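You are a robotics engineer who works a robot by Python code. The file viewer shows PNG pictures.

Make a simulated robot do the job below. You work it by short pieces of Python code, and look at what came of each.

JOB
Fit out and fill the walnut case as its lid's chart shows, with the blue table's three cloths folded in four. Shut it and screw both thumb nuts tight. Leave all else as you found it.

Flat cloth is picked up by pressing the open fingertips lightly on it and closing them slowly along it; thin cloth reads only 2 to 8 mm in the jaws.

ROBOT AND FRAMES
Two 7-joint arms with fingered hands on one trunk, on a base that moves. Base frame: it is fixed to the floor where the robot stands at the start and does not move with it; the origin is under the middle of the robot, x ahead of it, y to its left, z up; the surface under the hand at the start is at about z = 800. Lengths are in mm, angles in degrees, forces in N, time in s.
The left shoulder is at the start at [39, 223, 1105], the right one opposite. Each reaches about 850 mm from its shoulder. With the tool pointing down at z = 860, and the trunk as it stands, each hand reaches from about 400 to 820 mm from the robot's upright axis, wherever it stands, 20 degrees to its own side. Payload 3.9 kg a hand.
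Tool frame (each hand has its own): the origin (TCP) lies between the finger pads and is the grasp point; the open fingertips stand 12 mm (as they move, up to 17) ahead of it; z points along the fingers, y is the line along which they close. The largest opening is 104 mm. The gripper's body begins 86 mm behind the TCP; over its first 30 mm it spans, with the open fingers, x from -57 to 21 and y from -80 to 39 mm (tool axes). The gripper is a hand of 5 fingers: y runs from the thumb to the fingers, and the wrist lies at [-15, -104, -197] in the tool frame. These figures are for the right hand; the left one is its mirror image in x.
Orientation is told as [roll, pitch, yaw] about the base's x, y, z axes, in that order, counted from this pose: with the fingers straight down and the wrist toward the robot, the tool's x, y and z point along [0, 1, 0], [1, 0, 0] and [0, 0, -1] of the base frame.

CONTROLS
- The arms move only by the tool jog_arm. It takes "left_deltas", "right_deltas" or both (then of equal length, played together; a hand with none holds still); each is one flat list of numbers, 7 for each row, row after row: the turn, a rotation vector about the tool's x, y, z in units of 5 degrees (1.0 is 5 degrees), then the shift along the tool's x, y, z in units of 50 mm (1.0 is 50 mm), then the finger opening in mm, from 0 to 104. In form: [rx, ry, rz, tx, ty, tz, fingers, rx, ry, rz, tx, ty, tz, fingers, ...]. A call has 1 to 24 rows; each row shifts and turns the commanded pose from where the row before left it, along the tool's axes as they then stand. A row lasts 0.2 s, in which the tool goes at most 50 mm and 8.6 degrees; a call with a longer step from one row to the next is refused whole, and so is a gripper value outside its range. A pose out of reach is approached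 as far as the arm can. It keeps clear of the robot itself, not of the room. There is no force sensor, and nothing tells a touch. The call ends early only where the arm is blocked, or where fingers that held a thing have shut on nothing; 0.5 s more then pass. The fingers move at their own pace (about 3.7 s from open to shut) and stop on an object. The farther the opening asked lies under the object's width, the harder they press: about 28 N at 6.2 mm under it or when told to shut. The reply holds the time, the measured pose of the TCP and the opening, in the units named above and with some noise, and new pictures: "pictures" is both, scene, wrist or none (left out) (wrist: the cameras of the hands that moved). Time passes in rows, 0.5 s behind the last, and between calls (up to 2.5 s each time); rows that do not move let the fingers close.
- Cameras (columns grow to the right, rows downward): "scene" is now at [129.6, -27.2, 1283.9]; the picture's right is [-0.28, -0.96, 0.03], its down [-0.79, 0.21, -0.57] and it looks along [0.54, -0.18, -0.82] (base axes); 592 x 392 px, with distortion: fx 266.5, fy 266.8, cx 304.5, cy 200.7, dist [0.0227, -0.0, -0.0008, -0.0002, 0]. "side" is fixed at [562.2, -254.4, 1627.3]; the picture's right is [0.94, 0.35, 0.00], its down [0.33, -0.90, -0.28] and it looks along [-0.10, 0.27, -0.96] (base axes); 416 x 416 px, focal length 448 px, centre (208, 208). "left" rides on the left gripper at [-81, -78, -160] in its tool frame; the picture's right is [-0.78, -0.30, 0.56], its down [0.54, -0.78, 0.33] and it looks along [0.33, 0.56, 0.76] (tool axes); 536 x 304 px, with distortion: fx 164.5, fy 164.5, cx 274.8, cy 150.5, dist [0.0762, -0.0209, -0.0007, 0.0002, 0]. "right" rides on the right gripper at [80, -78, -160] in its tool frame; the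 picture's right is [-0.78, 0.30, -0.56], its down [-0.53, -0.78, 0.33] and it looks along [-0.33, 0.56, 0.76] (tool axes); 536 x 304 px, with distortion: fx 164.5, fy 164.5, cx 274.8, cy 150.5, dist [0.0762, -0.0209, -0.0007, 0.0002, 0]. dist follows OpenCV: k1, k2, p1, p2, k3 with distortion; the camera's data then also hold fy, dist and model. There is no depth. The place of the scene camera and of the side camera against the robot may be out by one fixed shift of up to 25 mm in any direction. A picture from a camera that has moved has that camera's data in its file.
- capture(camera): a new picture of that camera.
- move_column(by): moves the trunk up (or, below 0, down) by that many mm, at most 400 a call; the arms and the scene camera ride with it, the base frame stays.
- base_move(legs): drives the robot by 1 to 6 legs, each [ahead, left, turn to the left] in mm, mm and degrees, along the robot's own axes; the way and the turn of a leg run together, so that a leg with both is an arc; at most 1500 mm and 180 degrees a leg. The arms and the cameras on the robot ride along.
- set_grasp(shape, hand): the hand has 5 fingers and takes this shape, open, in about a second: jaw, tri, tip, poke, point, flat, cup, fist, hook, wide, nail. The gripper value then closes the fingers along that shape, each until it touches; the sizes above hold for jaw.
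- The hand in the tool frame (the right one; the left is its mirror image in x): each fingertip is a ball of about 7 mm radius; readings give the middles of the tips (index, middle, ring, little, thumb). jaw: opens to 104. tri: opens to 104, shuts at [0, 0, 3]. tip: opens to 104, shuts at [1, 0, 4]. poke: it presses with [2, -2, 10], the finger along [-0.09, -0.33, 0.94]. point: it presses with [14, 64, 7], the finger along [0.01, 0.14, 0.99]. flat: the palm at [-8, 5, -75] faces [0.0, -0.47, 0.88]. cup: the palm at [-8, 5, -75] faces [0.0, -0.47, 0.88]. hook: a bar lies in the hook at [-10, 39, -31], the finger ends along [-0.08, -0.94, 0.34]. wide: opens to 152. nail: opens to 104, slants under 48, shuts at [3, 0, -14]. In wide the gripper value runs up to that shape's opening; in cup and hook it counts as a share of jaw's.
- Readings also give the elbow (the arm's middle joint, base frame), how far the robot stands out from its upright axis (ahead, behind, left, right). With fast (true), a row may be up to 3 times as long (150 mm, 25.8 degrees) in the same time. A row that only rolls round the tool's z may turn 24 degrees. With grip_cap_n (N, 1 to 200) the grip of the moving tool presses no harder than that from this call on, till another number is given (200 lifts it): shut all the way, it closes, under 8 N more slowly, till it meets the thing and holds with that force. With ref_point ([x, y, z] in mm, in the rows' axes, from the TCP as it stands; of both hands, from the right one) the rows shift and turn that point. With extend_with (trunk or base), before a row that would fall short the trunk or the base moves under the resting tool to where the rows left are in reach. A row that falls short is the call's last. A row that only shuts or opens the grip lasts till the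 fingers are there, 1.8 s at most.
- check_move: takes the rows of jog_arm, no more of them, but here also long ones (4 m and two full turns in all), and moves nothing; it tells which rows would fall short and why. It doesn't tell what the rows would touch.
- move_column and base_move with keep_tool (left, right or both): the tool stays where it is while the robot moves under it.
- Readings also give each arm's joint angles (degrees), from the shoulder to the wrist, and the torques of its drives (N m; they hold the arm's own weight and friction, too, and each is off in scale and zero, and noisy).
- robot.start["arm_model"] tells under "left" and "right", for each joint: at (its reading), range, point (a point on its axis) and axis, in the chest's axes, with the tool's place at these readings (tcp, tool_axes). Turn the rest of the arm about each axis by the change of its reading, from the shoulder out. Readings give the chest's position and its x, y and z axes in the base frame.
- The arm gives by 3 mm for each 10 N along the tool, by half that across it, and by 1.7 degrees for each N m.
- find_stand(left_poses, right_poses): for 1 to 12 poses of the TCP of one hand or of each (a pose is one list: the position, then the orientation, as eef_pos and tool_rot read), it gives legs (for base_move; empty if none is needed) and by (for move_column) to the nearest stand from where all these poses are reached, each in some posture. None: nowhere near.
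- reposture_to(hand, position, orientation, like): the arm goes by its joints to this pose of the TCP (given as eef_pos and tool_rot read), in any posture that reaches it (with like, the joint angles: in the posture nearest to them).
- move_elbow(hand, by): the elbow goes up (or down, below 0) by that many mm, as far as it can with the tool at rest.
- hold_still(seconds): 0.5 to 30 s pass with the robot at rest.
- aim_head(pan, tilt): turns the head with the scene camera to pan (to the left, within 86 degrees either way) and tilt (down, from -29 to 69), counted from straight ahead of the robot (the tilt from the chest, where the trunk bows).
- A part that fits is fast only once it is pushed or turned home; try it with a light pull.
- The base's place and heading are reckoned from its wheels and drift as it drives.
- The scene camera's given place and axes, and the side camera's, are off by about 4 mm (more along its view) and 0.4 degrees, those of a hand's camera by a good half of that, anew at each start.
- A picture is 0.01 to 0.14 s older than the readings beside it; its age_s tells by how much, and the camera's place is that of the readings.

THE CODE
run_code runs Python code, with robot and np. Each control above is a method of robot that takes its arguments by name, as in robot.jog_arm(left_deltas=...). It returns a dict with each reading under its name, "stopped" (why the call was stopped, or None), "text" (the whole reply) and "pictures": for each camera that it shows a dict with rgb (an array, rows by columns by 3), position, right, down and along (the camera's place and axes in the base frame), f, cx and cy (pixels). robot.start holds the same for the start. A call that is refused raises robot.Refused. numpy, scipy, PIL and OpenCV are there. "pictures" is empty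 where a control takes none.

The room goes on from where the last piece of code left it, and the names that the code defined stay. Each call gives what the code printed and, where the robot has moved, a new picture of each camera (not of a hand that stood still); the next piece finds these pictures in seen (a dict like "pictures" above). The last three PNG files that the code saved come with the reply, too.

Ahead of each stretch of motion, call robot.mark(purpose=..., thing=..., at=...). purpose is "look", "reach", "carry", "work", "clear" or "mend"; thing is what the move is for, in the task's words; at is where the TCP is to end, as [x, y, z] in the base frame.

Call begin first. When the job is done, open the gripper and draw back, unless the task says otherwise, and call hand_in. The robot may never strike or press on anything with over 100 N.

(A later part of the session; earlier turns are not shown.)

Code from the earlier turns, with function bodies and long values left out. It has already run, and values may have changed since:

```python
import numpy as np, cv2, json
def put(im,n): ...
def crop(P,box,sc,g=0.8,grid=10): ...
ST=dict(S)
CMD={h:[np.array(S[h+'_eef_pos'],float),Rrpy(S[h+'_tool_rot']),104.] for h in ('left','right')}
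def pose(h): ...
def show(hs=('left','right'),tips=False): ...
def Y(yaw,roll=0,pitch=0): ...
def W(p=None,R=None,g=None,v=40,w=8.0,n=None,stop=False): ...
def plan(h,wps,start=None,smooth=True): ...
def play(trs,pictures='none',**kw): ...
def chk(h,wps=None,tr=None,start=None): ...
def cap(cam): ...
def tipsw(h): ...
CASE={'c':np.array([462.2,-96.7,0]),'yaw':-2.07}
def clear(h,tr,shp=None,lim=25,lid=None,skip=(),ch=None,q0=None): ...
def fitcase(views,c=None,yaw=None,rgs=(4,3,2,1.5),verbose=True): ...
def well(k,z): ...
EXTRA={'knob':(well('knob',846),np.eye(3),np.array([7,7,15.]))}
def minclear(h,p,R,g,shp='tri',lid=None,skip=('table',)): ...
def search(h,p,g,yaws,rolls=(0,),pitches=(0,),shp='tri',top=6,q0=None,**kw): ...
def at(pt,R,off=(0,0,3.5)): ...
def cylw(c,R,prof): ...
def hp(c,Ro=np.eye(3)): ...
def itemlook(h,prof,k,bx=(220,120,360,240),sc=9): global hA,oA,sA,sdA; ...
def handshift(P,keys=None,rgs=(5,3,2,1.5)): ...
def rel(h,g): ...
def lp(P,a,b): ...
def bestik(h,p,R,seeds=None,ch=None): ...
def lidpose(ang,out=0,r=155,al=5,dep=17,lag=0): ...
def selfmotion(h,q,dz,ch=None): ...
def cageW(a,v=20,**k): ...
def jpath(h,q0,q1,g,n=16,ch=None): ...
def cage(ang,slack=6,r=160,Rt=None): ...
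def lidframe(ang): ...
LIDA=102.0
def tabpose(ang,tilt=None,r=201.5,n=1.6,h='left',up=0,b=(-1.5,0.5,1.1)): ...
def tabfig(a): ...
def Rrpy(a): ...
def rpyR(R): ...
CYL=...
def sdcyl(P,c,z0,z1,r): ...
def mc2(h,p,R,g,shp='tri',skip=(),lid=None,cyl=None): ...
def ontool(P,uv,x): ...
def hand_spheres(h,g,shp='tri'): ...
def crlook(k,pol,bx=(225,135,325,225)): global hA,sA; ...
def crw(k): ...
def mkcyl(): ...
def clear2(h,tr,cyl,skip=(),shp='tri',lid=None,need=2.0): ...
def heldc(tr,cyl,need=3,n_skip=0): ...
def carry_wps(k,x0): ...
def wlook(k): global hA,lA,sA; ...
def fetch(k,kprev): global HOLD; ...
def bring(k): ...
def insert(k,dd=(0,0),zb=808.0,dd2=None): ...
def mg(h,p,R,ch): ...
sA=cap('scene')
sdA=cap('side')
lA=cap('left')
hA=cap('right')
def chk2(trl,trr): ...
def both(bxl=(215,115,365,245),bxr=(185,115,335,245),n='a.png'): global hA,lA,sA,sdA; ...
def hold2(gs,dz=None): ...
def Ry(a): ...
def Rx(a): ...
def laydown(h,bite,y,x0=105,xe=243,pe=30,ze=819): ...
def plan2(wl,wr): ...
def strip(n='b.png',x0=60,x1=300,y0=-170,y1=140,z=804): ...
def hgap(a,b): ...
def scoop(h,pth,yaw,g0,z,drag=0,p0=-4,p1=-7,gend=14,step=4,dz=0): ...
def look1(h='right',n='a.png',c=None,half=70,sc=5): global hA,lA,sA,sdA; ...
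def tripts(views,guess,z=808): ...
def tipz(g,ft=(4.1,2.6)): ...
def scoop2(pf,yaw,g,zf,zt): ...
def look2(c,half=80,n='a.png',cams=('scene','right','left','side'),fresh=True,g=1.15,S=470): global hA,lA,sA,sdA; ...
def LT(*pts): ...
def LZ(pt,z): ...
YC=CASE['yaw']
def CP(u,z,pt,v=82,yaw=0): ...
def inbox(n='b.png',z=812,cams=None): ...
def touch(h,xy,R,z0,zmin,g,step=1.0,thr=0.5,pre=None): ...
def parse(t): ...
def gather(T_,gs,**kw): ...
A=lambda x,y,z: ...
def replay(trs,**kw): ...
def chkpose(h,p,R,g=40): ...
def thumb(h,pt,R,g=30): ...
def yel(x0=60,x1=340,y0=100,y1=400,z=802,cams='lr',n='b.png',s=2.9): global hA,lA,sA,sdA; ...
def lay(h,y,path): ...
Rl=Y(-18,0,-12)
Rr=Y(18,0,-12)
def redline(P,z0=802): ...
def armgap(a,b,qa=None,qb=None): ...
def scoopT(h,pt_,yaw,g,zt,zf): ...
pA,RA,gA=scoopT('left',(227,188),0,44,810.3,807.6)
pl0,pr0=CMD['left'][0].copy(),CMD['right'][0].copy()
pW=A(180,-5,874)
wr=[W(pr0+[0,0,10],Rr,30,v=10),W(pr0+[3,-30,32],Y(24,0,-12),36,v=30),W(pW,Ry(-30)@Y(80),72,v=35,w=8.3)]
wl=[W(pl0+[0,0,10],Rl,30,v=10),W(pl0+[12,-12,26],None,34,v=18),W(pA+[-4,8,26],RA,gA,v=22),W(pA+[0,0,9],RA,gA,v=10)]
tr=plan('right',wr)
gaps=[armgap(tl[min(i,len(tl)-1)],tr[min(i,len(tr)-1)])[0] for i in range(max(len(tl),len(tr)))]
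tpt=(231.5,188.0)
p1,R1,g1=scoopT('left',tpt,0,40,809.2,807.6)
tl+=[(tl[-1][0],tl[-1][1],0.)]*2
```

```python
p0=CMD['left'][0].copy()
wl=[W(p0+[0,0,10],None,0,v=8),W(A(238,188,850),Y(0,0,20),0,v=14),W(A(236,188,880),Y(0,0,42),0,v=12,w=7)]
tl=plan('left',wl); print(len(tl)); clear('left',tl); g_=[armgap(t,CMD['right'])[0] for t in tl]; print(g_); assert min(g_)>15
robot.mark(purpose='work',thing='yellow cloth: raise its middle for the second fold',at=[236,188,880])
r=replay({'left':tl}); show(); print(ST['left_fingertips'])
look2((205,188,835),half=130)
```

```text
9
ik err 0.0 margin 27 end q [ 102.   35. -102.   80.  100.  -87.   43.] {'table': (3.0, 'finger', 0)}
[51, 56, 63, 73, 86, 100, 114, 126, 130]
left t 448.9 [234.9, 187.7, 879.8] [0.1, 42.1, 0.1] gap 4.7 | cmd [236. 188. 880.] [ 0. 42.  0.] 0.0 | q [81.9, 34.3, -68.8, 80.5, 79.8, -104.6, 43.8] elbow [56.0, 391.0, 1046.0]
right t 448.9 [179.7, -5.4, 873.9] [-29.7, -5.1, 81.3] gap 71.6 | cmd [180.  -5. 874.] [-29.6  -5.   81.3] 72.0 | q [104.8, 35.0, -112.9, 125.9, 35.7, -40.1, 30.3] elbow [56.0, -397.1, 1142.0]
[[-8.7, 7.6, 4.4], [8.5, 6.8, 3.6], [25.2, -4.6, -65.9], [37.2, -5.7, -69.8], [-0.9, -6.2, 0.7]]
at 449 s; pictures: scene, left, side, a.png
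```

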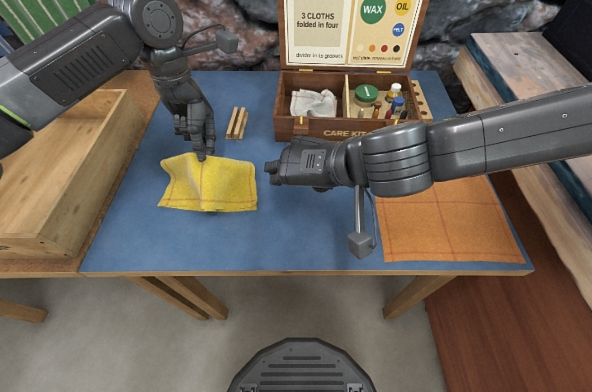

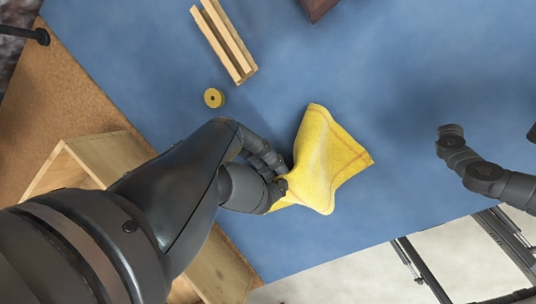

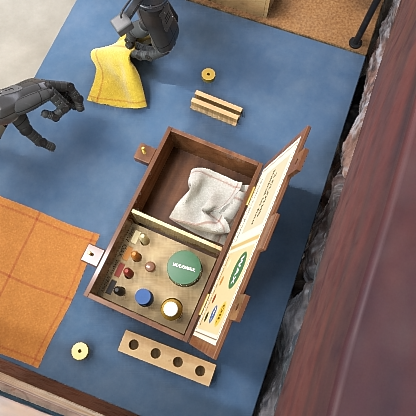

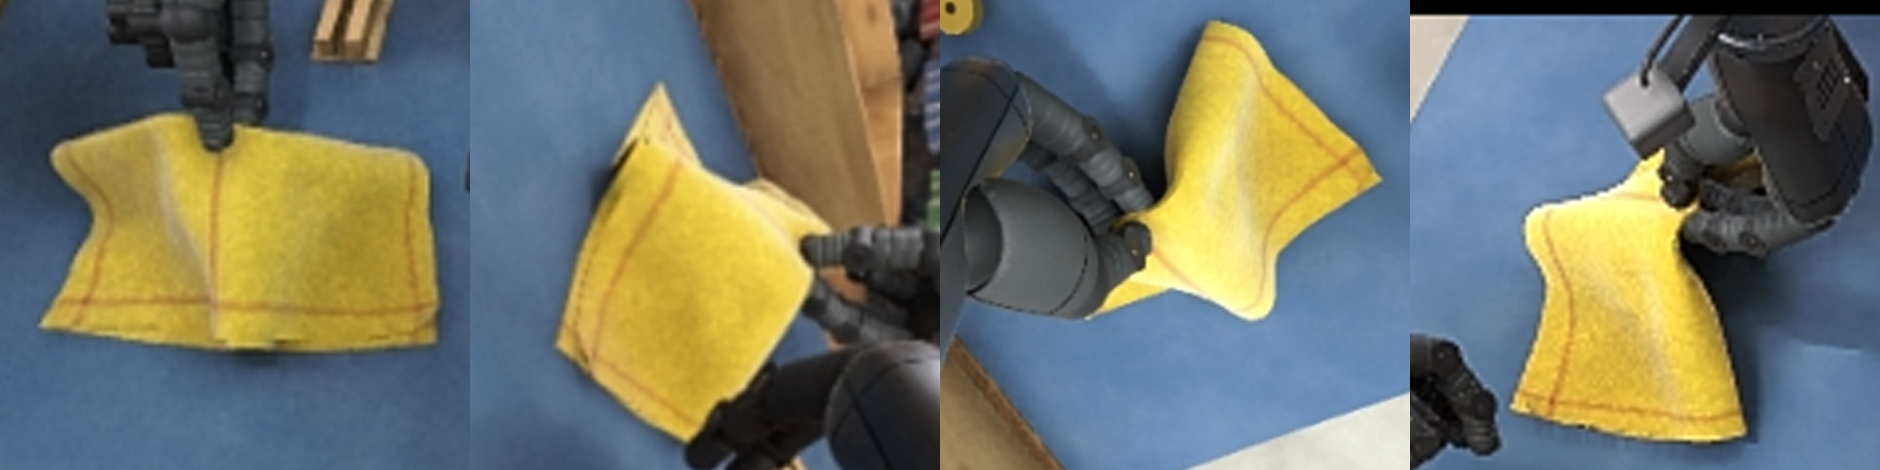

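```python
print('cross',LT((215,305),(1543,212)))
print('ridge end',LT((243,346),(1250,317),(1527,228),(637,140)), LT((1250,317),(637,140)))
print('right near corner',LT((437,343),(558,345),(1380,180),(1510,408)))
print('right crease corner',LT((420,155),(1213,22),(1745,435)))
print('left near corner',LT((42,326),(661,84)))
look2((195,185,850),half=75,fresh=False)
put(np.hstack([crop(hA,(200,10,330,180),5,1.1),crop(sdA,(80,15,190,120),8,1.2)[:840].repeat(1,0)[:850] if False else cv2.resize(crop(sdA,(80,15,190,120),8,1.2),(890,850))]),'b.png')
```

```text
cross (array([154.8, 181.6, 843.9]), np.float64(1.7612087847311244))
ridge end (array([143.2, 178.3, 830.3]), np.float64(2.714039775204526)) (array([143.8, 181.9, 831.5]), np.float64(0.5921485304302792))
right near corner (array([164.3,  88.4, 800.6]), np.float64(1.0472302095691077))
right crease corner (array([285.1, 111.5, 805.7]), np.float64(1.8034773687921302))
left near corner (array([173.4, 289.6, 802.3]), np.float64(0.8764000823727542))
at 449 s; pictures: a.png, b.png
```

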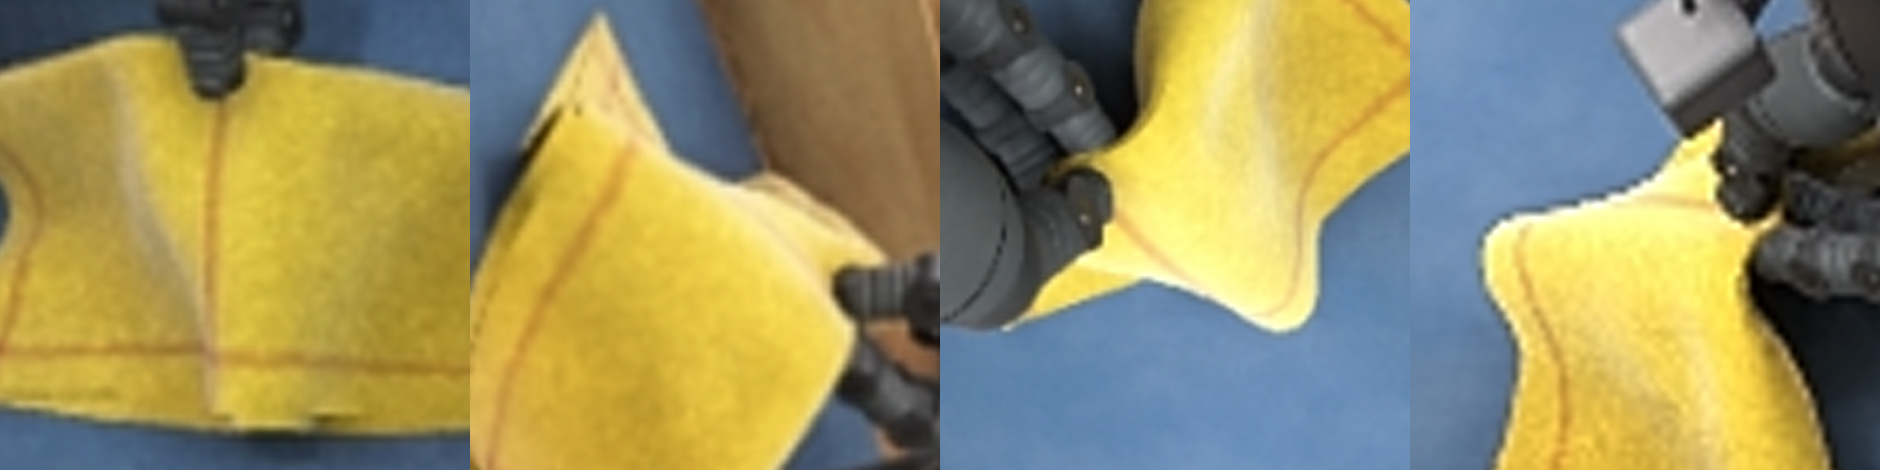

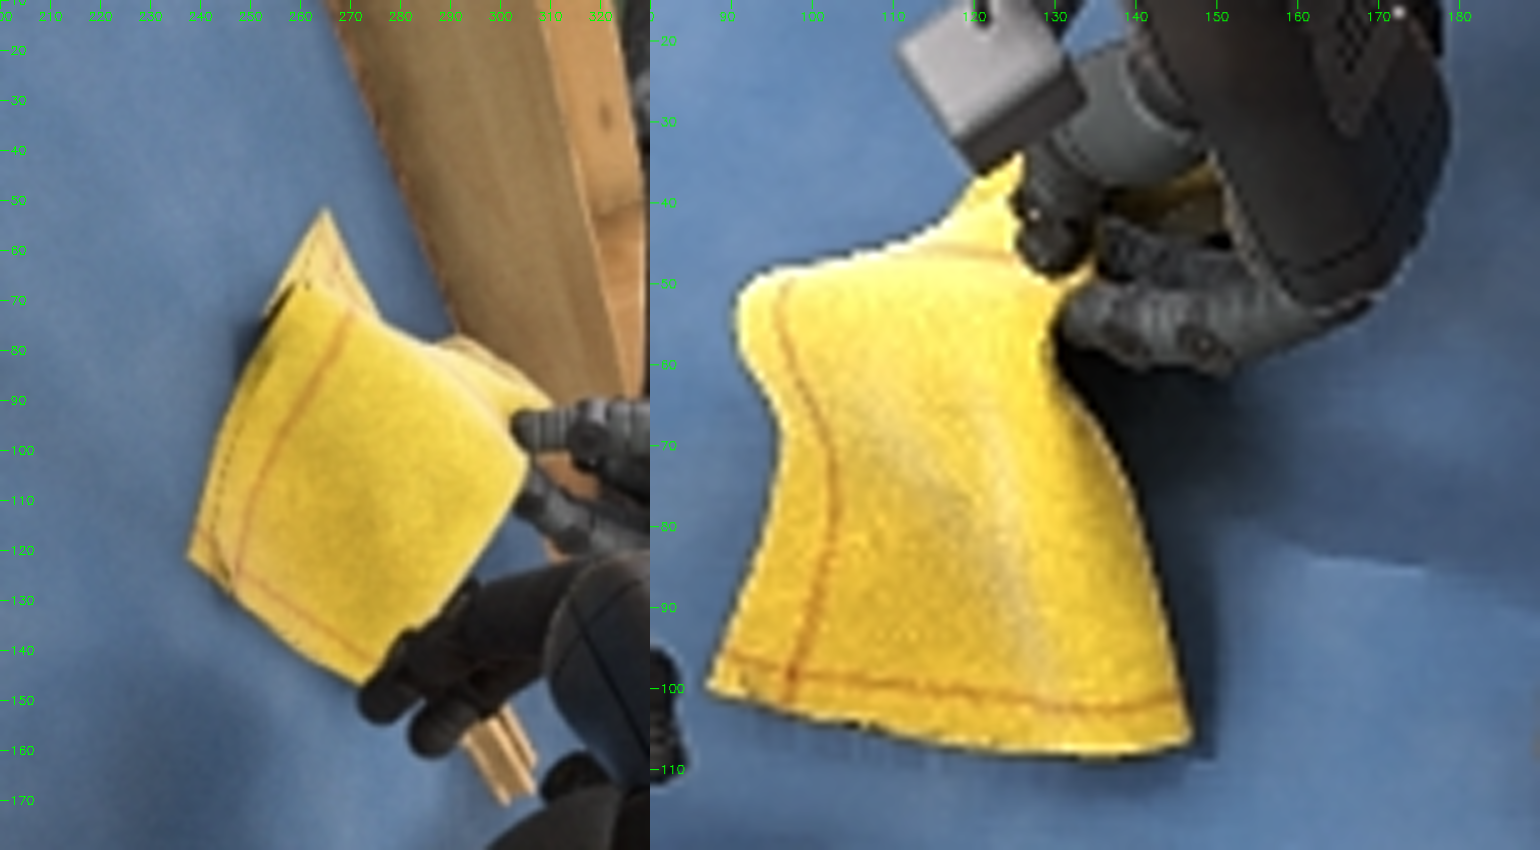

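```python
RB=Ry(-38)@Y(90,0,15); zB=RB[:,2]; cr=A(185,187.5,850.5); pB=cr+14.5*zB; print(pB,zB,rpyR(RB))
wr=[W(A(160,110,900),Ry(-35)@Y(87,0,8),82,v=40),W(pB-55*zB,RB,84,v=30),W(pB-20*zB,RB,84,v=15),W(pB,RB,84,v=10)]
tr=plan('right',wr); print(len(tr)); clear('right',tr)
qa=np.array(ST['left_joint angles']); qb=np.array(ST['right_joint angles'])
print([armgap(CMD['left'],t,qa,qb) for t in tr]); print(armgap(CMD['left'],(pB,RB,4),qa,qb)); print(chk('right',tr=tr)[:400])
```

```text
[193.6 183.7 839.5] [ 0.6 -0.3 -0.8] [-39.   11.8  80.6]
12
ik err 0.0 margin 14 end q [ 81.  -6. -91.  92.  35. -74.   6.] {'table': (14.1, 'finger', 11)}
[(120, 'finger', 'finger'), (93, 'thumb', 'finger'), (65, 'thumb', 'finger'), (45, 'thumb', 'finger'), (38, 'thumb', 'finger'), (46, 'thumb', 'finger'), (51, 'thumb', 'curled'), (42, 'thumb', 'curled'), (31, 'thumb', 'curled'), (23, 'thumb', 'curled'), (16, 'thumb', 'curled'), (13, 'thumb', 'curled')]
(13, 'thumb', 'curled')
every row is in reach
right fingertips at the last pose, as now bent (base frame): [[196.0, 225.0, 822.0], [209.0, 224.0, 833.0], [180.0, 191.0, 898.0], [185.0, 191.0, 912.0], [189.0, 141.0, 846.0]]
at 449 s; pictures: scene, side
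```

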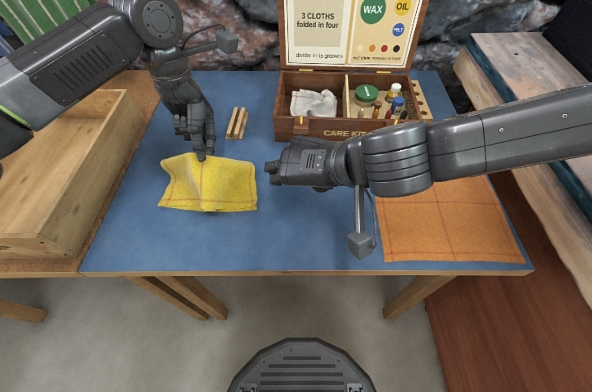

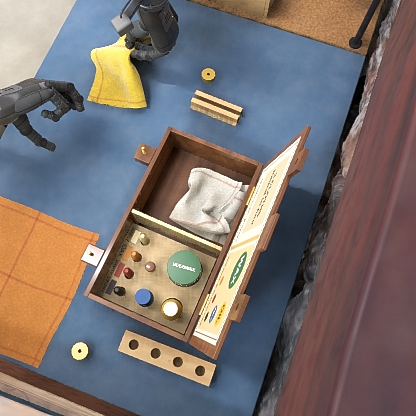

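```python
robot.mark(purpose='reach',thing='yellow cloth: ridge at mid-width',at=[float(x) for x in pB.round()])
r=play({'right':tr}); show('right'); print(tipsw('right').round(1))
look2((195,185,845),half=85)
```

```text
right t 451.7 [193.9, 184.2, 839.5] [-39.1, 11.7, 80.4] gap 83.6 | cmd [193.6 183.7 839.5] [-39.   11.8  80.6] 84.0 | q [87.5, -6.7, -97.4, 91.9, 39.4, -69.5, 12.2] elbow [99.0, -167.0, 1057.0]
[[197.4 231.2 822. ]
 [211.5 228.4 832.1]
 [180.  191.3 898.5]
 [184.5 192.  911.6]
 [187.7 135.5 847.5]]
at 452 s; pictures: scene, right, side, a.png
```

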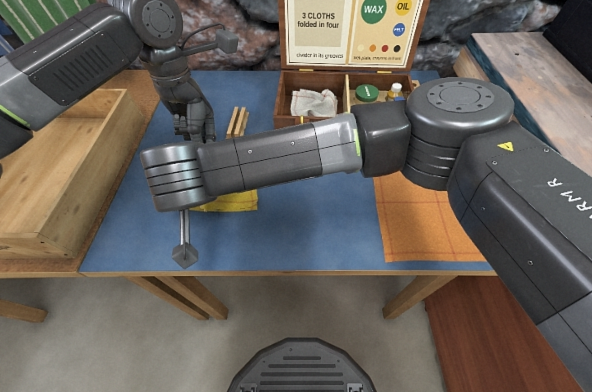

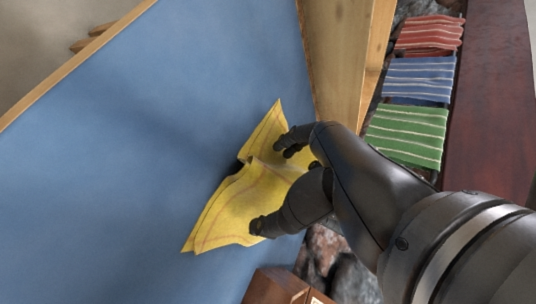

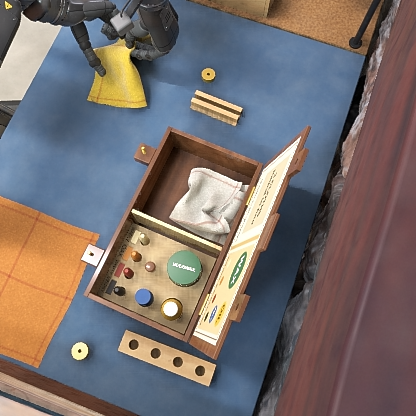

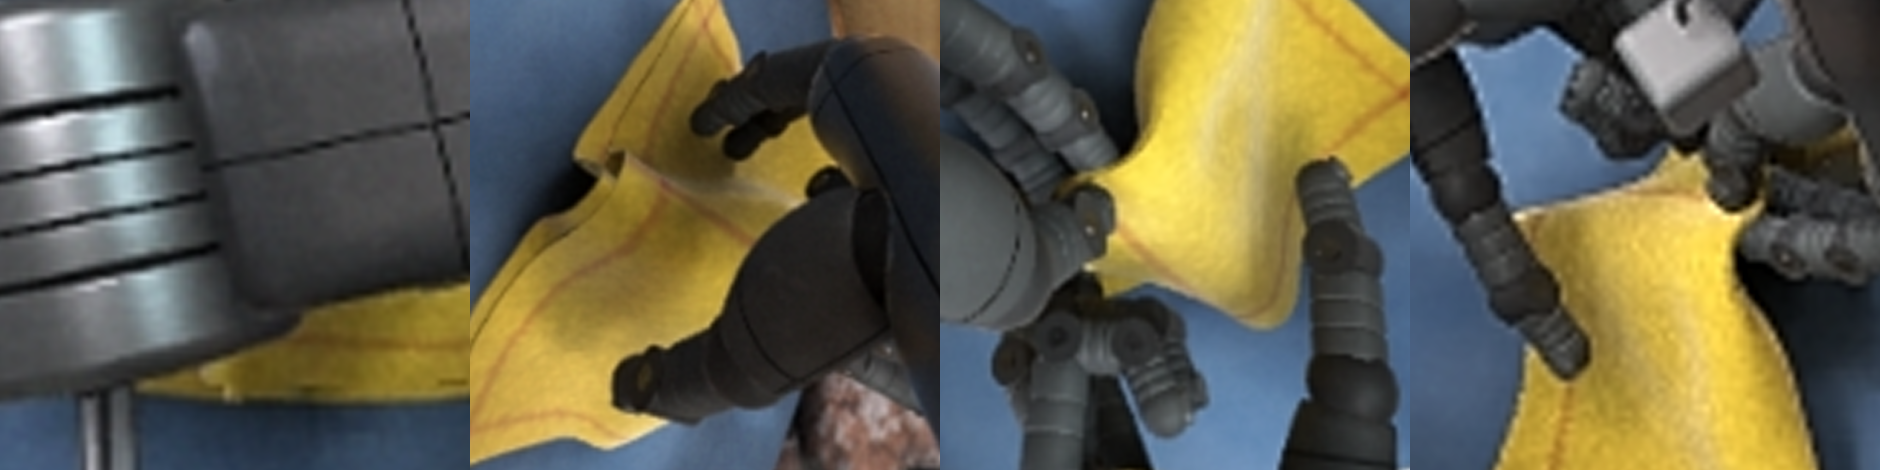

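```python
robot.mark(purpose='work',thing='yellow cloth: pinch the second crease',at=[float(x) for x in pB.round()])
tr=[(pB,RB,float(g)) for g in np.linspace(79,29,11)]
r=replay({'right':tr},grip_cap_n=9); show('right'); print(tipsw('right').round(1))
look2((195,185,845),half=70)
```

```text
right t 456.7 [193.7, 184.2, 839.3] [-39.1, 11.7, 80.4] gap 24.5 | cmd [193.6 183.7 839.5] [-39.   11.8  80.6] 29.0 | q [87.5, -6.8, -97.5, 91.9, 39.4, -69.5, 12.3] elbow [99.0, -166.0, 1057.0]
[[192.7 201.2 828.7]
 [206.2 200.9 838.2]
 [174.8 193.7 902.8]
 [180.1 193.8 914.6]
 [191.7 171.6 840.7]]
at 457 s; pictures: scene, right, side, a.png
```

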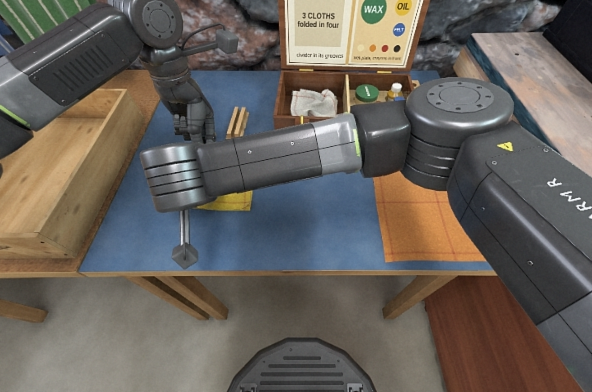

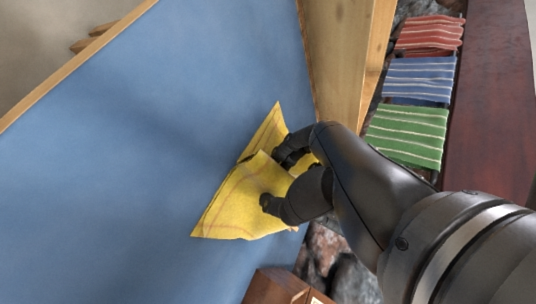

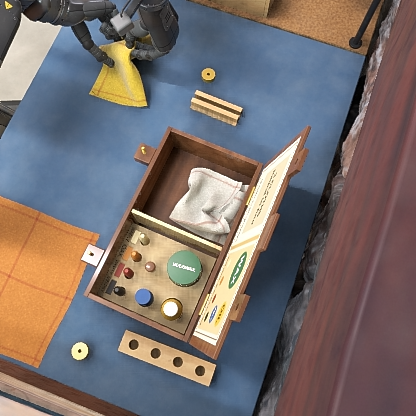

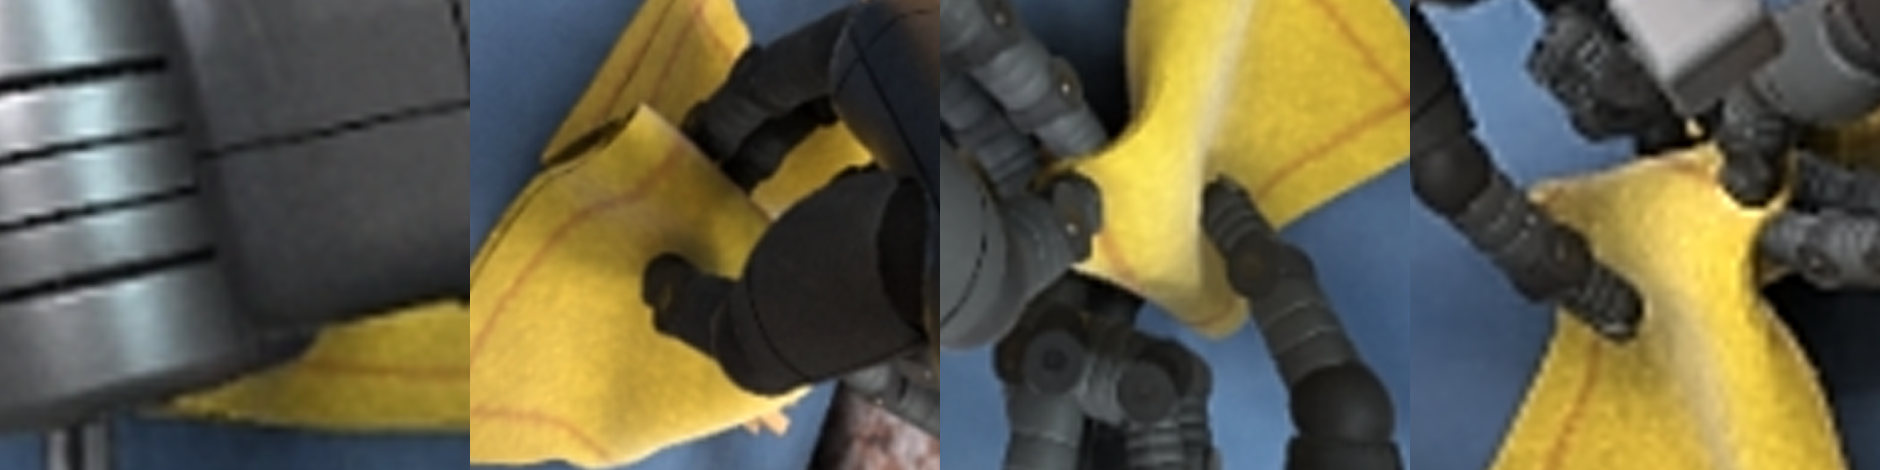

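```python
tr=[(pB,RB,float(g)) for g in (20,15,10,5,0,0)]
r=replay({'right':tr},grip_cap_n=9); show('right',tips=True); print(tipsw('right').round(1))
look2((195,185,845),half=70)
```

```text
right t 459.1 [193.8, 184.2, 839.3] [-39.1, 11.7, 80.4] gap 11.4 | cmd [193.6 183.7 839.5] [-39.   11.8  80.6] 0.0 | q [87.5, -6.8, -97.5, 91.9, 39.4, -69.5, 12.3] elbow [99.0, -166.0, 1057.0]
   tips [[8.0, 10.0, 2.5], [-9.0, 9.2, 2.9], [-24.9, -4.8, -64.8], [-36.4, -5.6, -69.1], [1.9, -5.7, 0.5]] torques [12.99, -1.74, 8.96, 1.01, -0.53, 0.22, -0.01]
[[190.6 193.2 830.4]
 [204.1 192.3 840.8]
 [174.  196.4 904.9]
 [180.4 196.7 915.4]
 [191.7 178.6 838.9]]
at 459 s; pictures: scene, right, side, a.png
```

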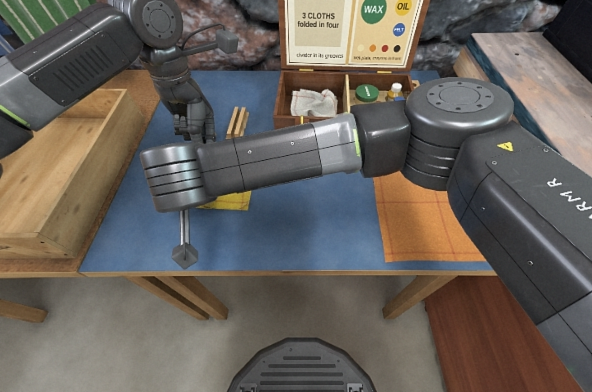

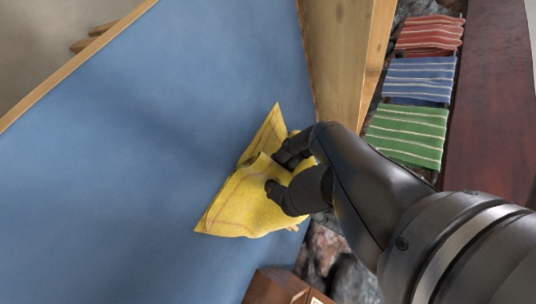

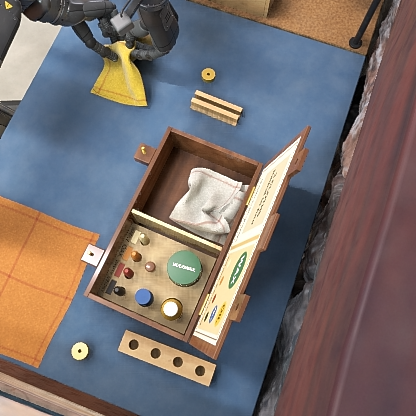

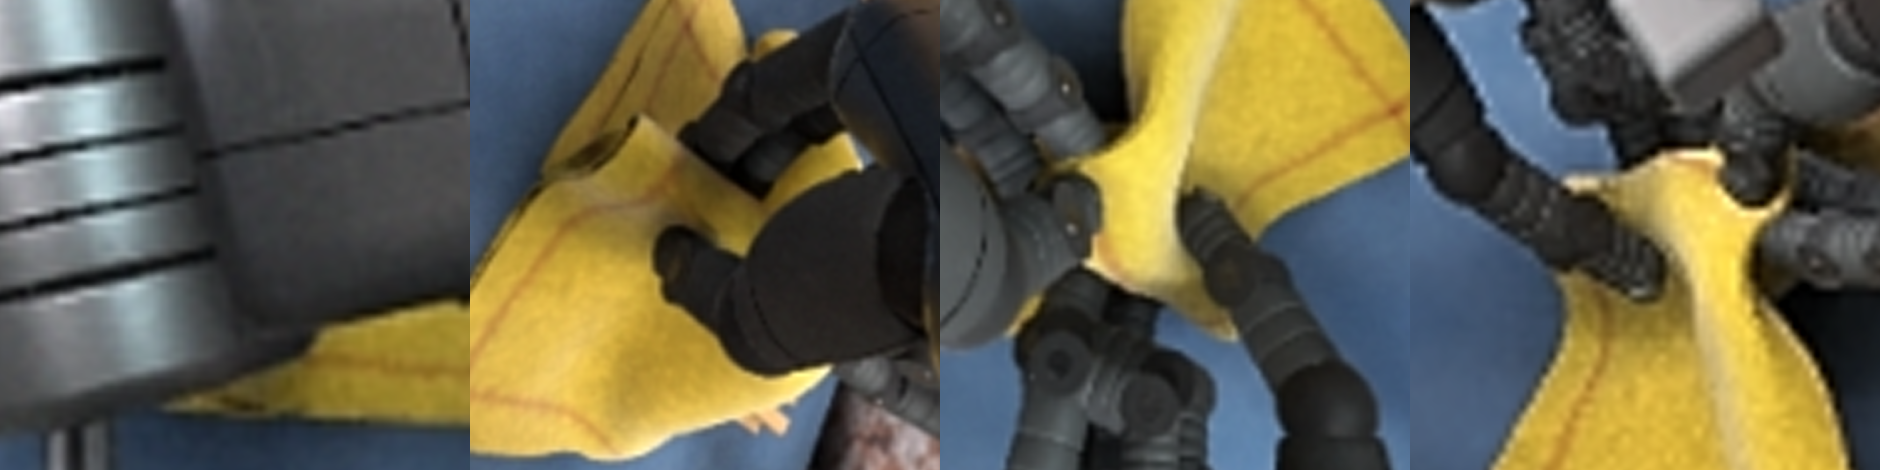

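```python
pa=CMD['left'][0].copy(); Ra=CMD['left'][1]; za=Ra[:,2]; ya=Ra[:,1]
t1=[(pa+ya*d+za*e,Ra,float(g)) for d,e,g in ((1,0,6),(3,0,12),(5,-1,18),(7,-4,23),(8,-10,26))]
wl=[W(pa+8*ya-45*za,Ra,28,v=20),W(A(290,290,960),Y(-10,0,15),30,v=35)]
t2=plan('left',wl,start=t1[-1]); tl=t1+t2
pH=A(205,150,975); RH=Ry(-8)@Y(80,0,0)
wr=[W(pB+[-4,0,25],Ry(-32)@Y(90,0,12),0,v=12),W(A(192,180,930),Ry(-15)@Y(88,0,3),0,v=20),W(pH,RH,0,v=22)]
tr=[tuple(CMD['right'])]*8+plan('right',wr)
qa=np.array(ST['left_joint angles']); qb=np.array(ST['right_joint angles'])
n=max(len(tl),len(tr)); g_=[armgap(tl[min(i,len(tl)-1)],tr[min(i,len(tr)-1)],qa,qb)[0] for i in range(n)]; print(len(tl),len(tr),g_)
clear('left',tl); clear('right',tr); assert min(g_)>8
robot.mark(purpose='clear',thing='yellow cloth: left hand lets go',at=[290,290,960])
r=replay({'left':tl[:8]}); print(ST['left_fingertips'],ST['right_fingertips'])
look2((215,185,860),half=80)
```

```text
12 18 [12, 11, 11, 12, 14, 18, 31, 41, 49, 61, 77, 81, 78, 76, 65, 58, 54, 52]
ik err 0.0 margin 23 end q [ 118.   52. -109.   90.   93.  -69.   27.] {}
ik err 0.0 margin 17 end q [ 95.   7. -77.  89.  81. -64.  -1.] {'table': (22.7, 'finger', 7)}
[[-8.9, 21.2, 4.2], [9.5, 20.7, 3.9], [24.7, -7.4, -54.7], [36.9, -8.5, -61.4], [0.2, -20.9, 3.5]] [[7.9, 9.7, 2.8], [-9.0, 9.2, 2.9], [-24.9, -3.8, -66.1], [-36.4, -5.6, -69.1], [1.1, -7.0, 0.8]]
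at 462 s; pictures: scene, left, side, a.png
```

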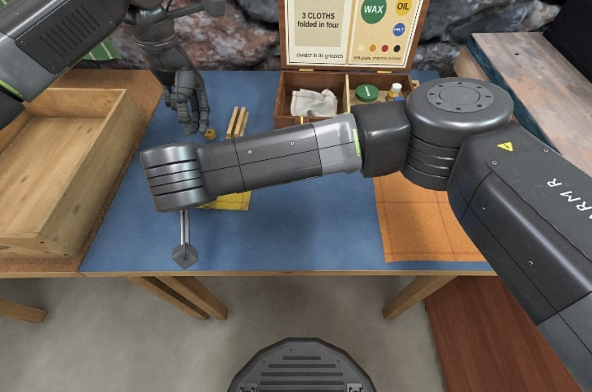

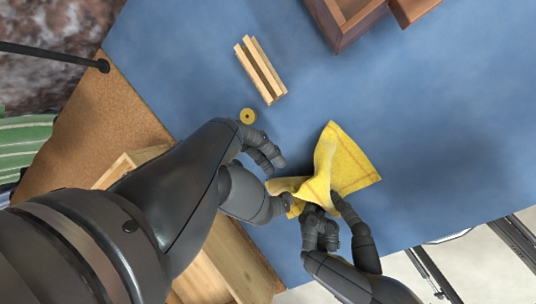

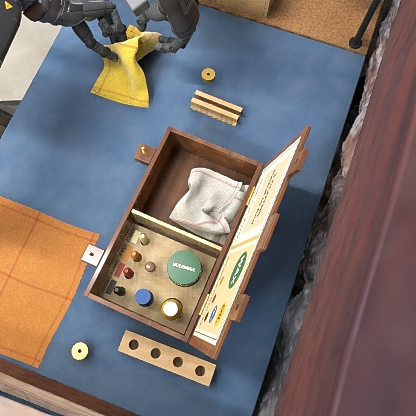

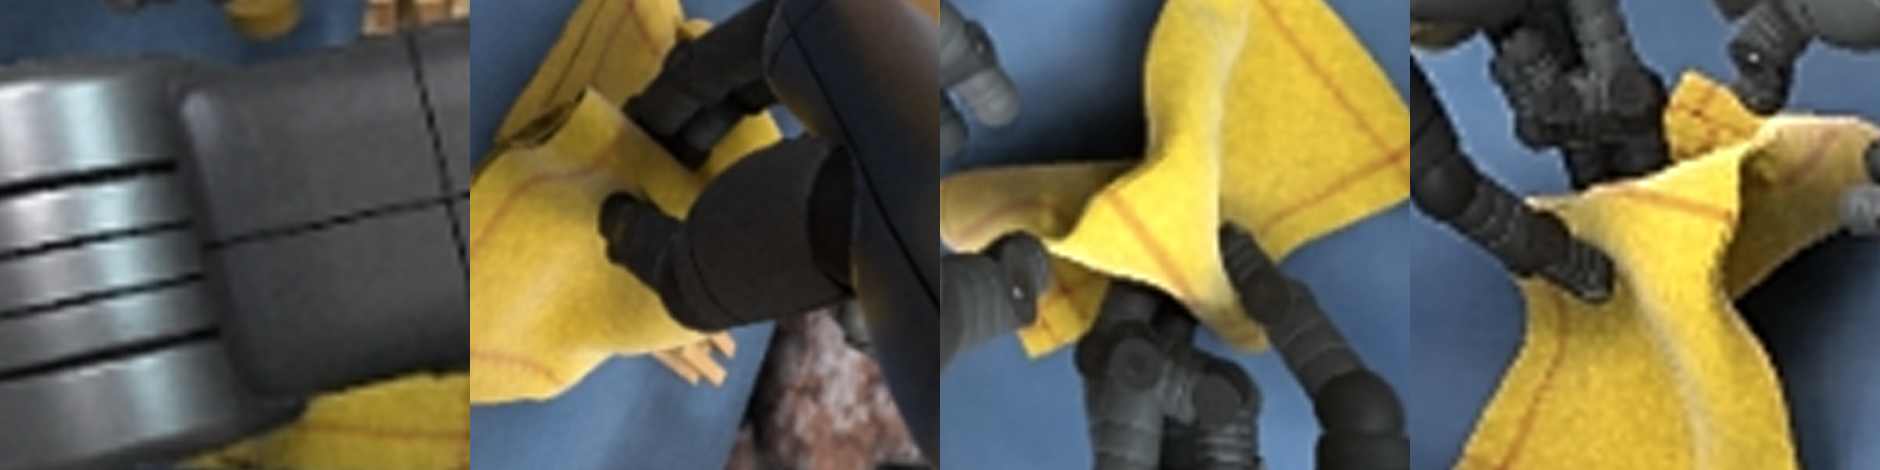

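```python
robot.mark(purpose='carry',thing='yellow cloth: lift it folded in four',at=[205,150,975])
r=replay({'left':tl[8:],'right':tr[8:]}); show(); print(ST['right_fingertips'])
look2((205,150,925),half=110)
```

```text
left t 464.1 [288.7, 290.3, 960.1] [0.1, 15.2, -9.7] gap 30.7 | cmd [290. 290. 960.] [ -0.  15. -10.] 30.0 | q [85.4, 50.7, -61.1, 90.1, 73.2, -91.1, 24.9] elbow [1.0, 464.0, 1075.0]
right t 464.1 [205.5, 149.7, 974.9] [-7.9, -1.4, 80.0] gap 10.6 | cmd [205. 150. 975.] [-7.9 -1.4 80.1] 0.0 | q [88.7, 5.3, -69.4, 88.8, 74.9, -71.0, -1.9] elbow [106.0, -237.0, 1072.0]
[[7.8, 9.2, 3.3], [-9.0, 9.2, 2.9], [-24.9, -3.8, -66.1], [-36.4, -5.6, -69.1], [1.2, -5.9, 1.1]]
at 465 s; pictures: scene, right, left, side, a.png
```

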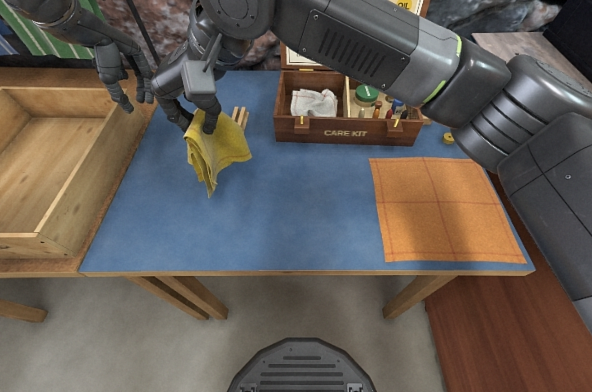

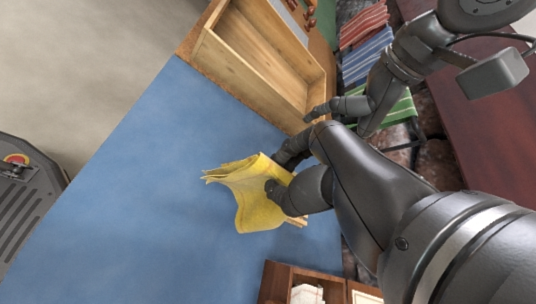

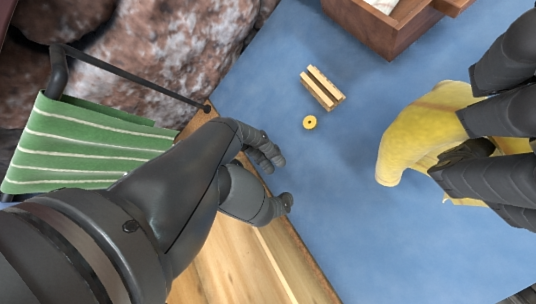

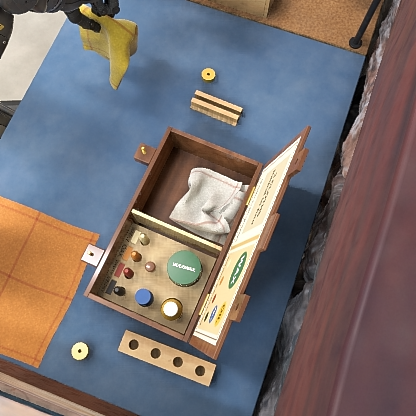

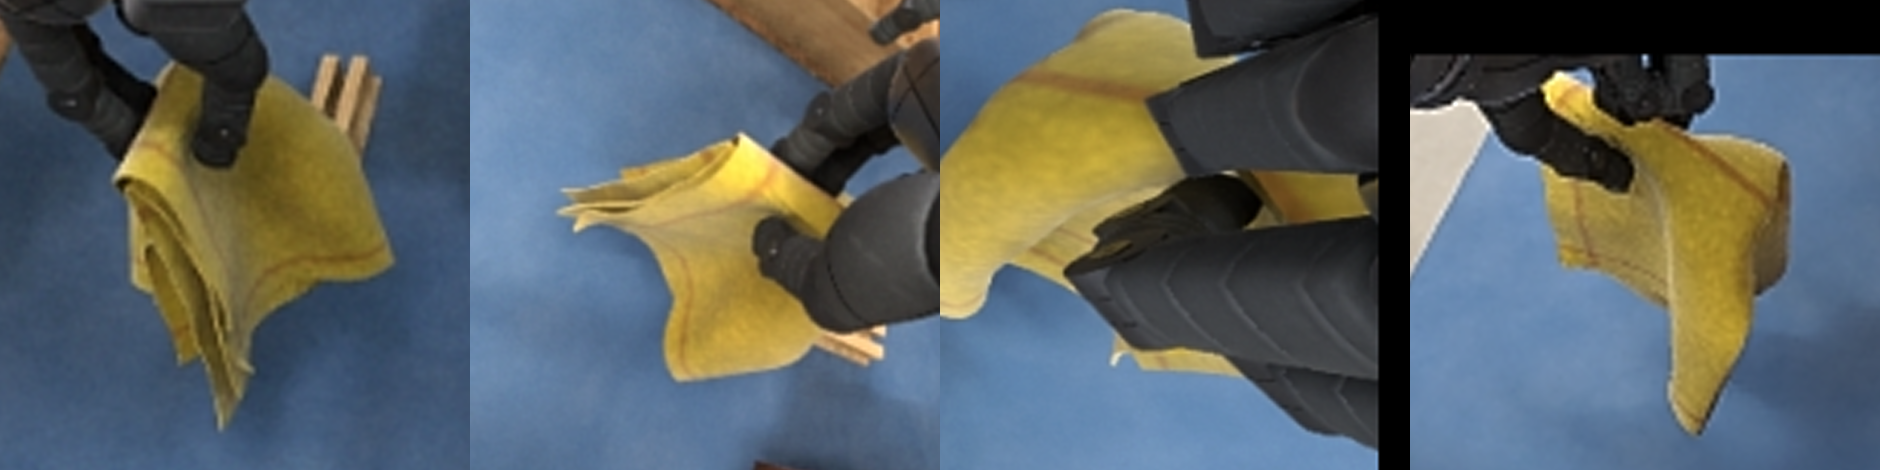

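```python
print('right wing corner',LT((393,263),(680,380),(1697,433)))
print('near corner R bottom',LT((222,430),(558,210),(1562,265)))
print('near corner L',LT((180,363),(563,190)))
print('ridge near end',LT((117,182),(740,135),(1548,85)))
put(np.hstack([crop(lA,(355,60,536,230),5,1.0),cv2.resize(crop(sA,(170,95,265,205),8,1.0),(734,850))]),'a.png')
put(np.hstack([crop(hA,(185,130,330,245),7,1.0),cv2.resize(crop(sdA,(65,0,160,100),8,1.0),(765,805))]),'b.png')
```

```text
right wing corner (array([241.4,  94.7, 872.1]), np.float64(1.0404776029942866))
near corner R bottom (array([150.6, 156.8, 868.5]), np.float64(3.5016666187433145))
near corner L (array([139.8, 152.3, 921. ]), np.float64(5.1936793433839625))
ridge near end (array([171.7, 167.4, 986.5]), np.float64(1.7858950553819106))
at 465 s; pictures: a.png, b.png
```

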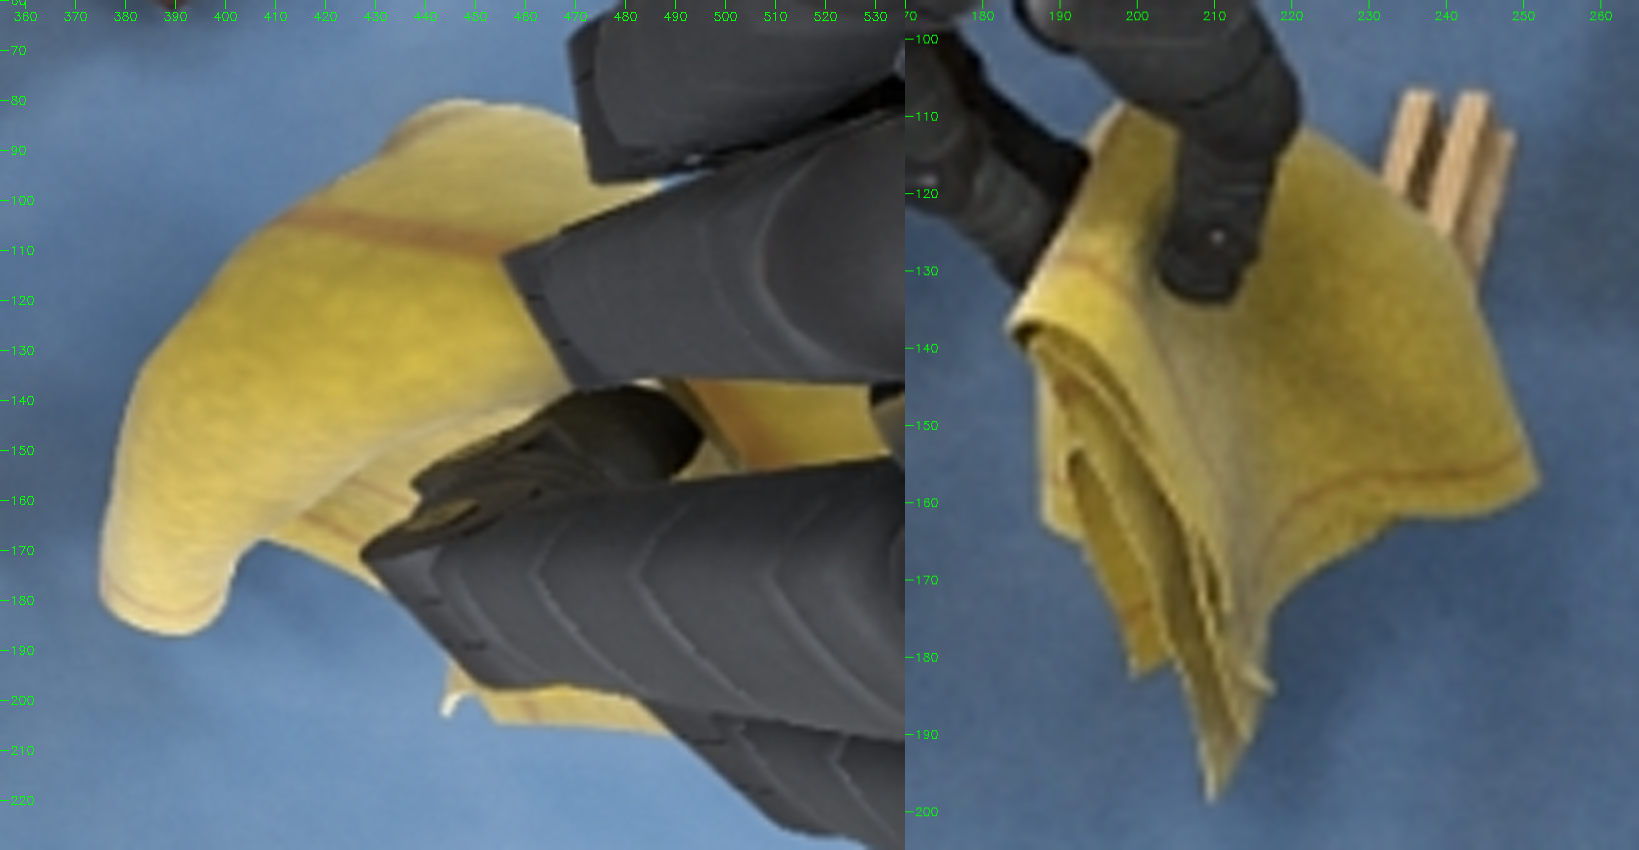

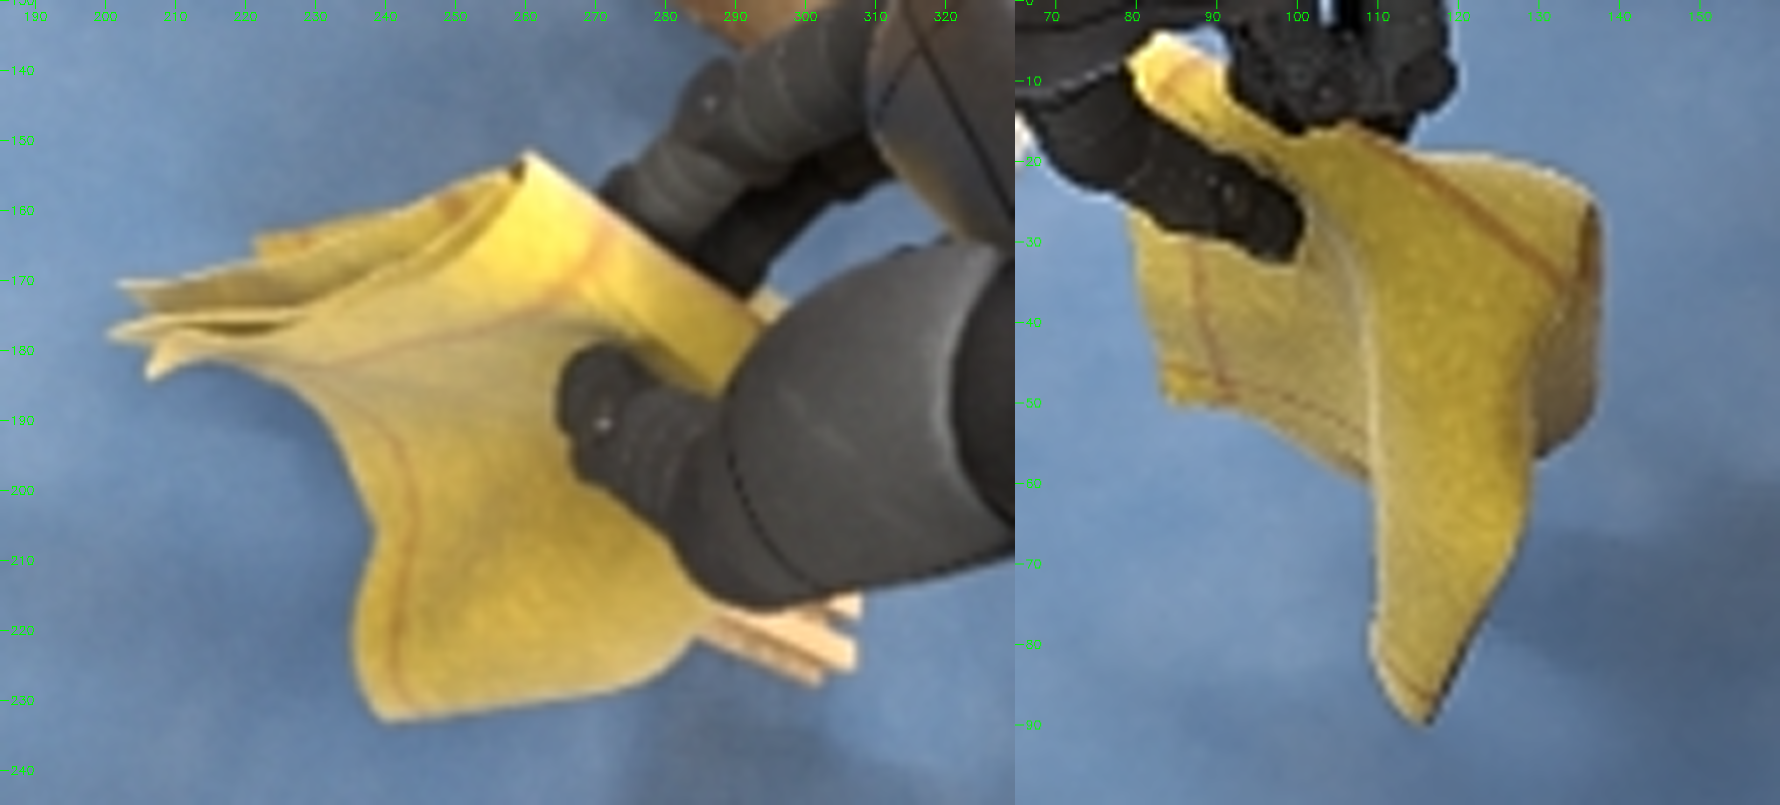

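```python
print(CASE,YC,CYL,EXTRA,LIDA)
sA=cap('scene'); sdA=cap('side'); lA=cap('left'); hA=cap('right')
print(fitcase([sdA,sA]))
inbox(z=825,cams=(sdA,sA,lA))
```

```text
{'c': array([ 445. , -109.8,    0. ]), 'yaw': -3.13} -3.13 {'knob': (array([ 425.5, -188.4,    0. ]), 832, 861, 7.5), 'wax': (array([ 481.2, -168.9,    0. ]), 806, 857, 28.5), 'oil': (array([ 484.3, -239.4,    0. ]), 806, 850, 17.3), 'oilcap': (array([ 484.3, -239.4,    0. ]), 850, 868.5, 11.3), 'felt': (array([ 434.8, -238.7,    0. ]), 806, 866.5, 13), 'w_orange': (array([ 393.7, -178.3,    0. ]), 806, 865, 7), 'w_black': (array([ 390.2, -242.5,    0. ]), 806, 865, 7), 'w_cream': (array([ 395.5, -146. ,    0. ]), 806, 865, 7), 'w_red': (array([ 392. , -210.4,    0. ]), 806, 865, 7)} {'drack': (array([420., 158., 808.]), array([[1., 0., 0.],
       [0., 1., 0.],
       [0., 0., 1.]]), array([55., 22., 10.])), 'rack': (array([ 504.3, -316. ,  811. ]), array([[1., 0., 0.],
       [0., 1., 0.],
       [0., 0., 1.]]), array([82., 18., 11.]))} 102.0
case [444.73, -110.14, -3.21] [76, 60] px 0.24
[ 444.7 -110.1   -3.2]
at 465 s; pictures: none, as the robot has not moved
```

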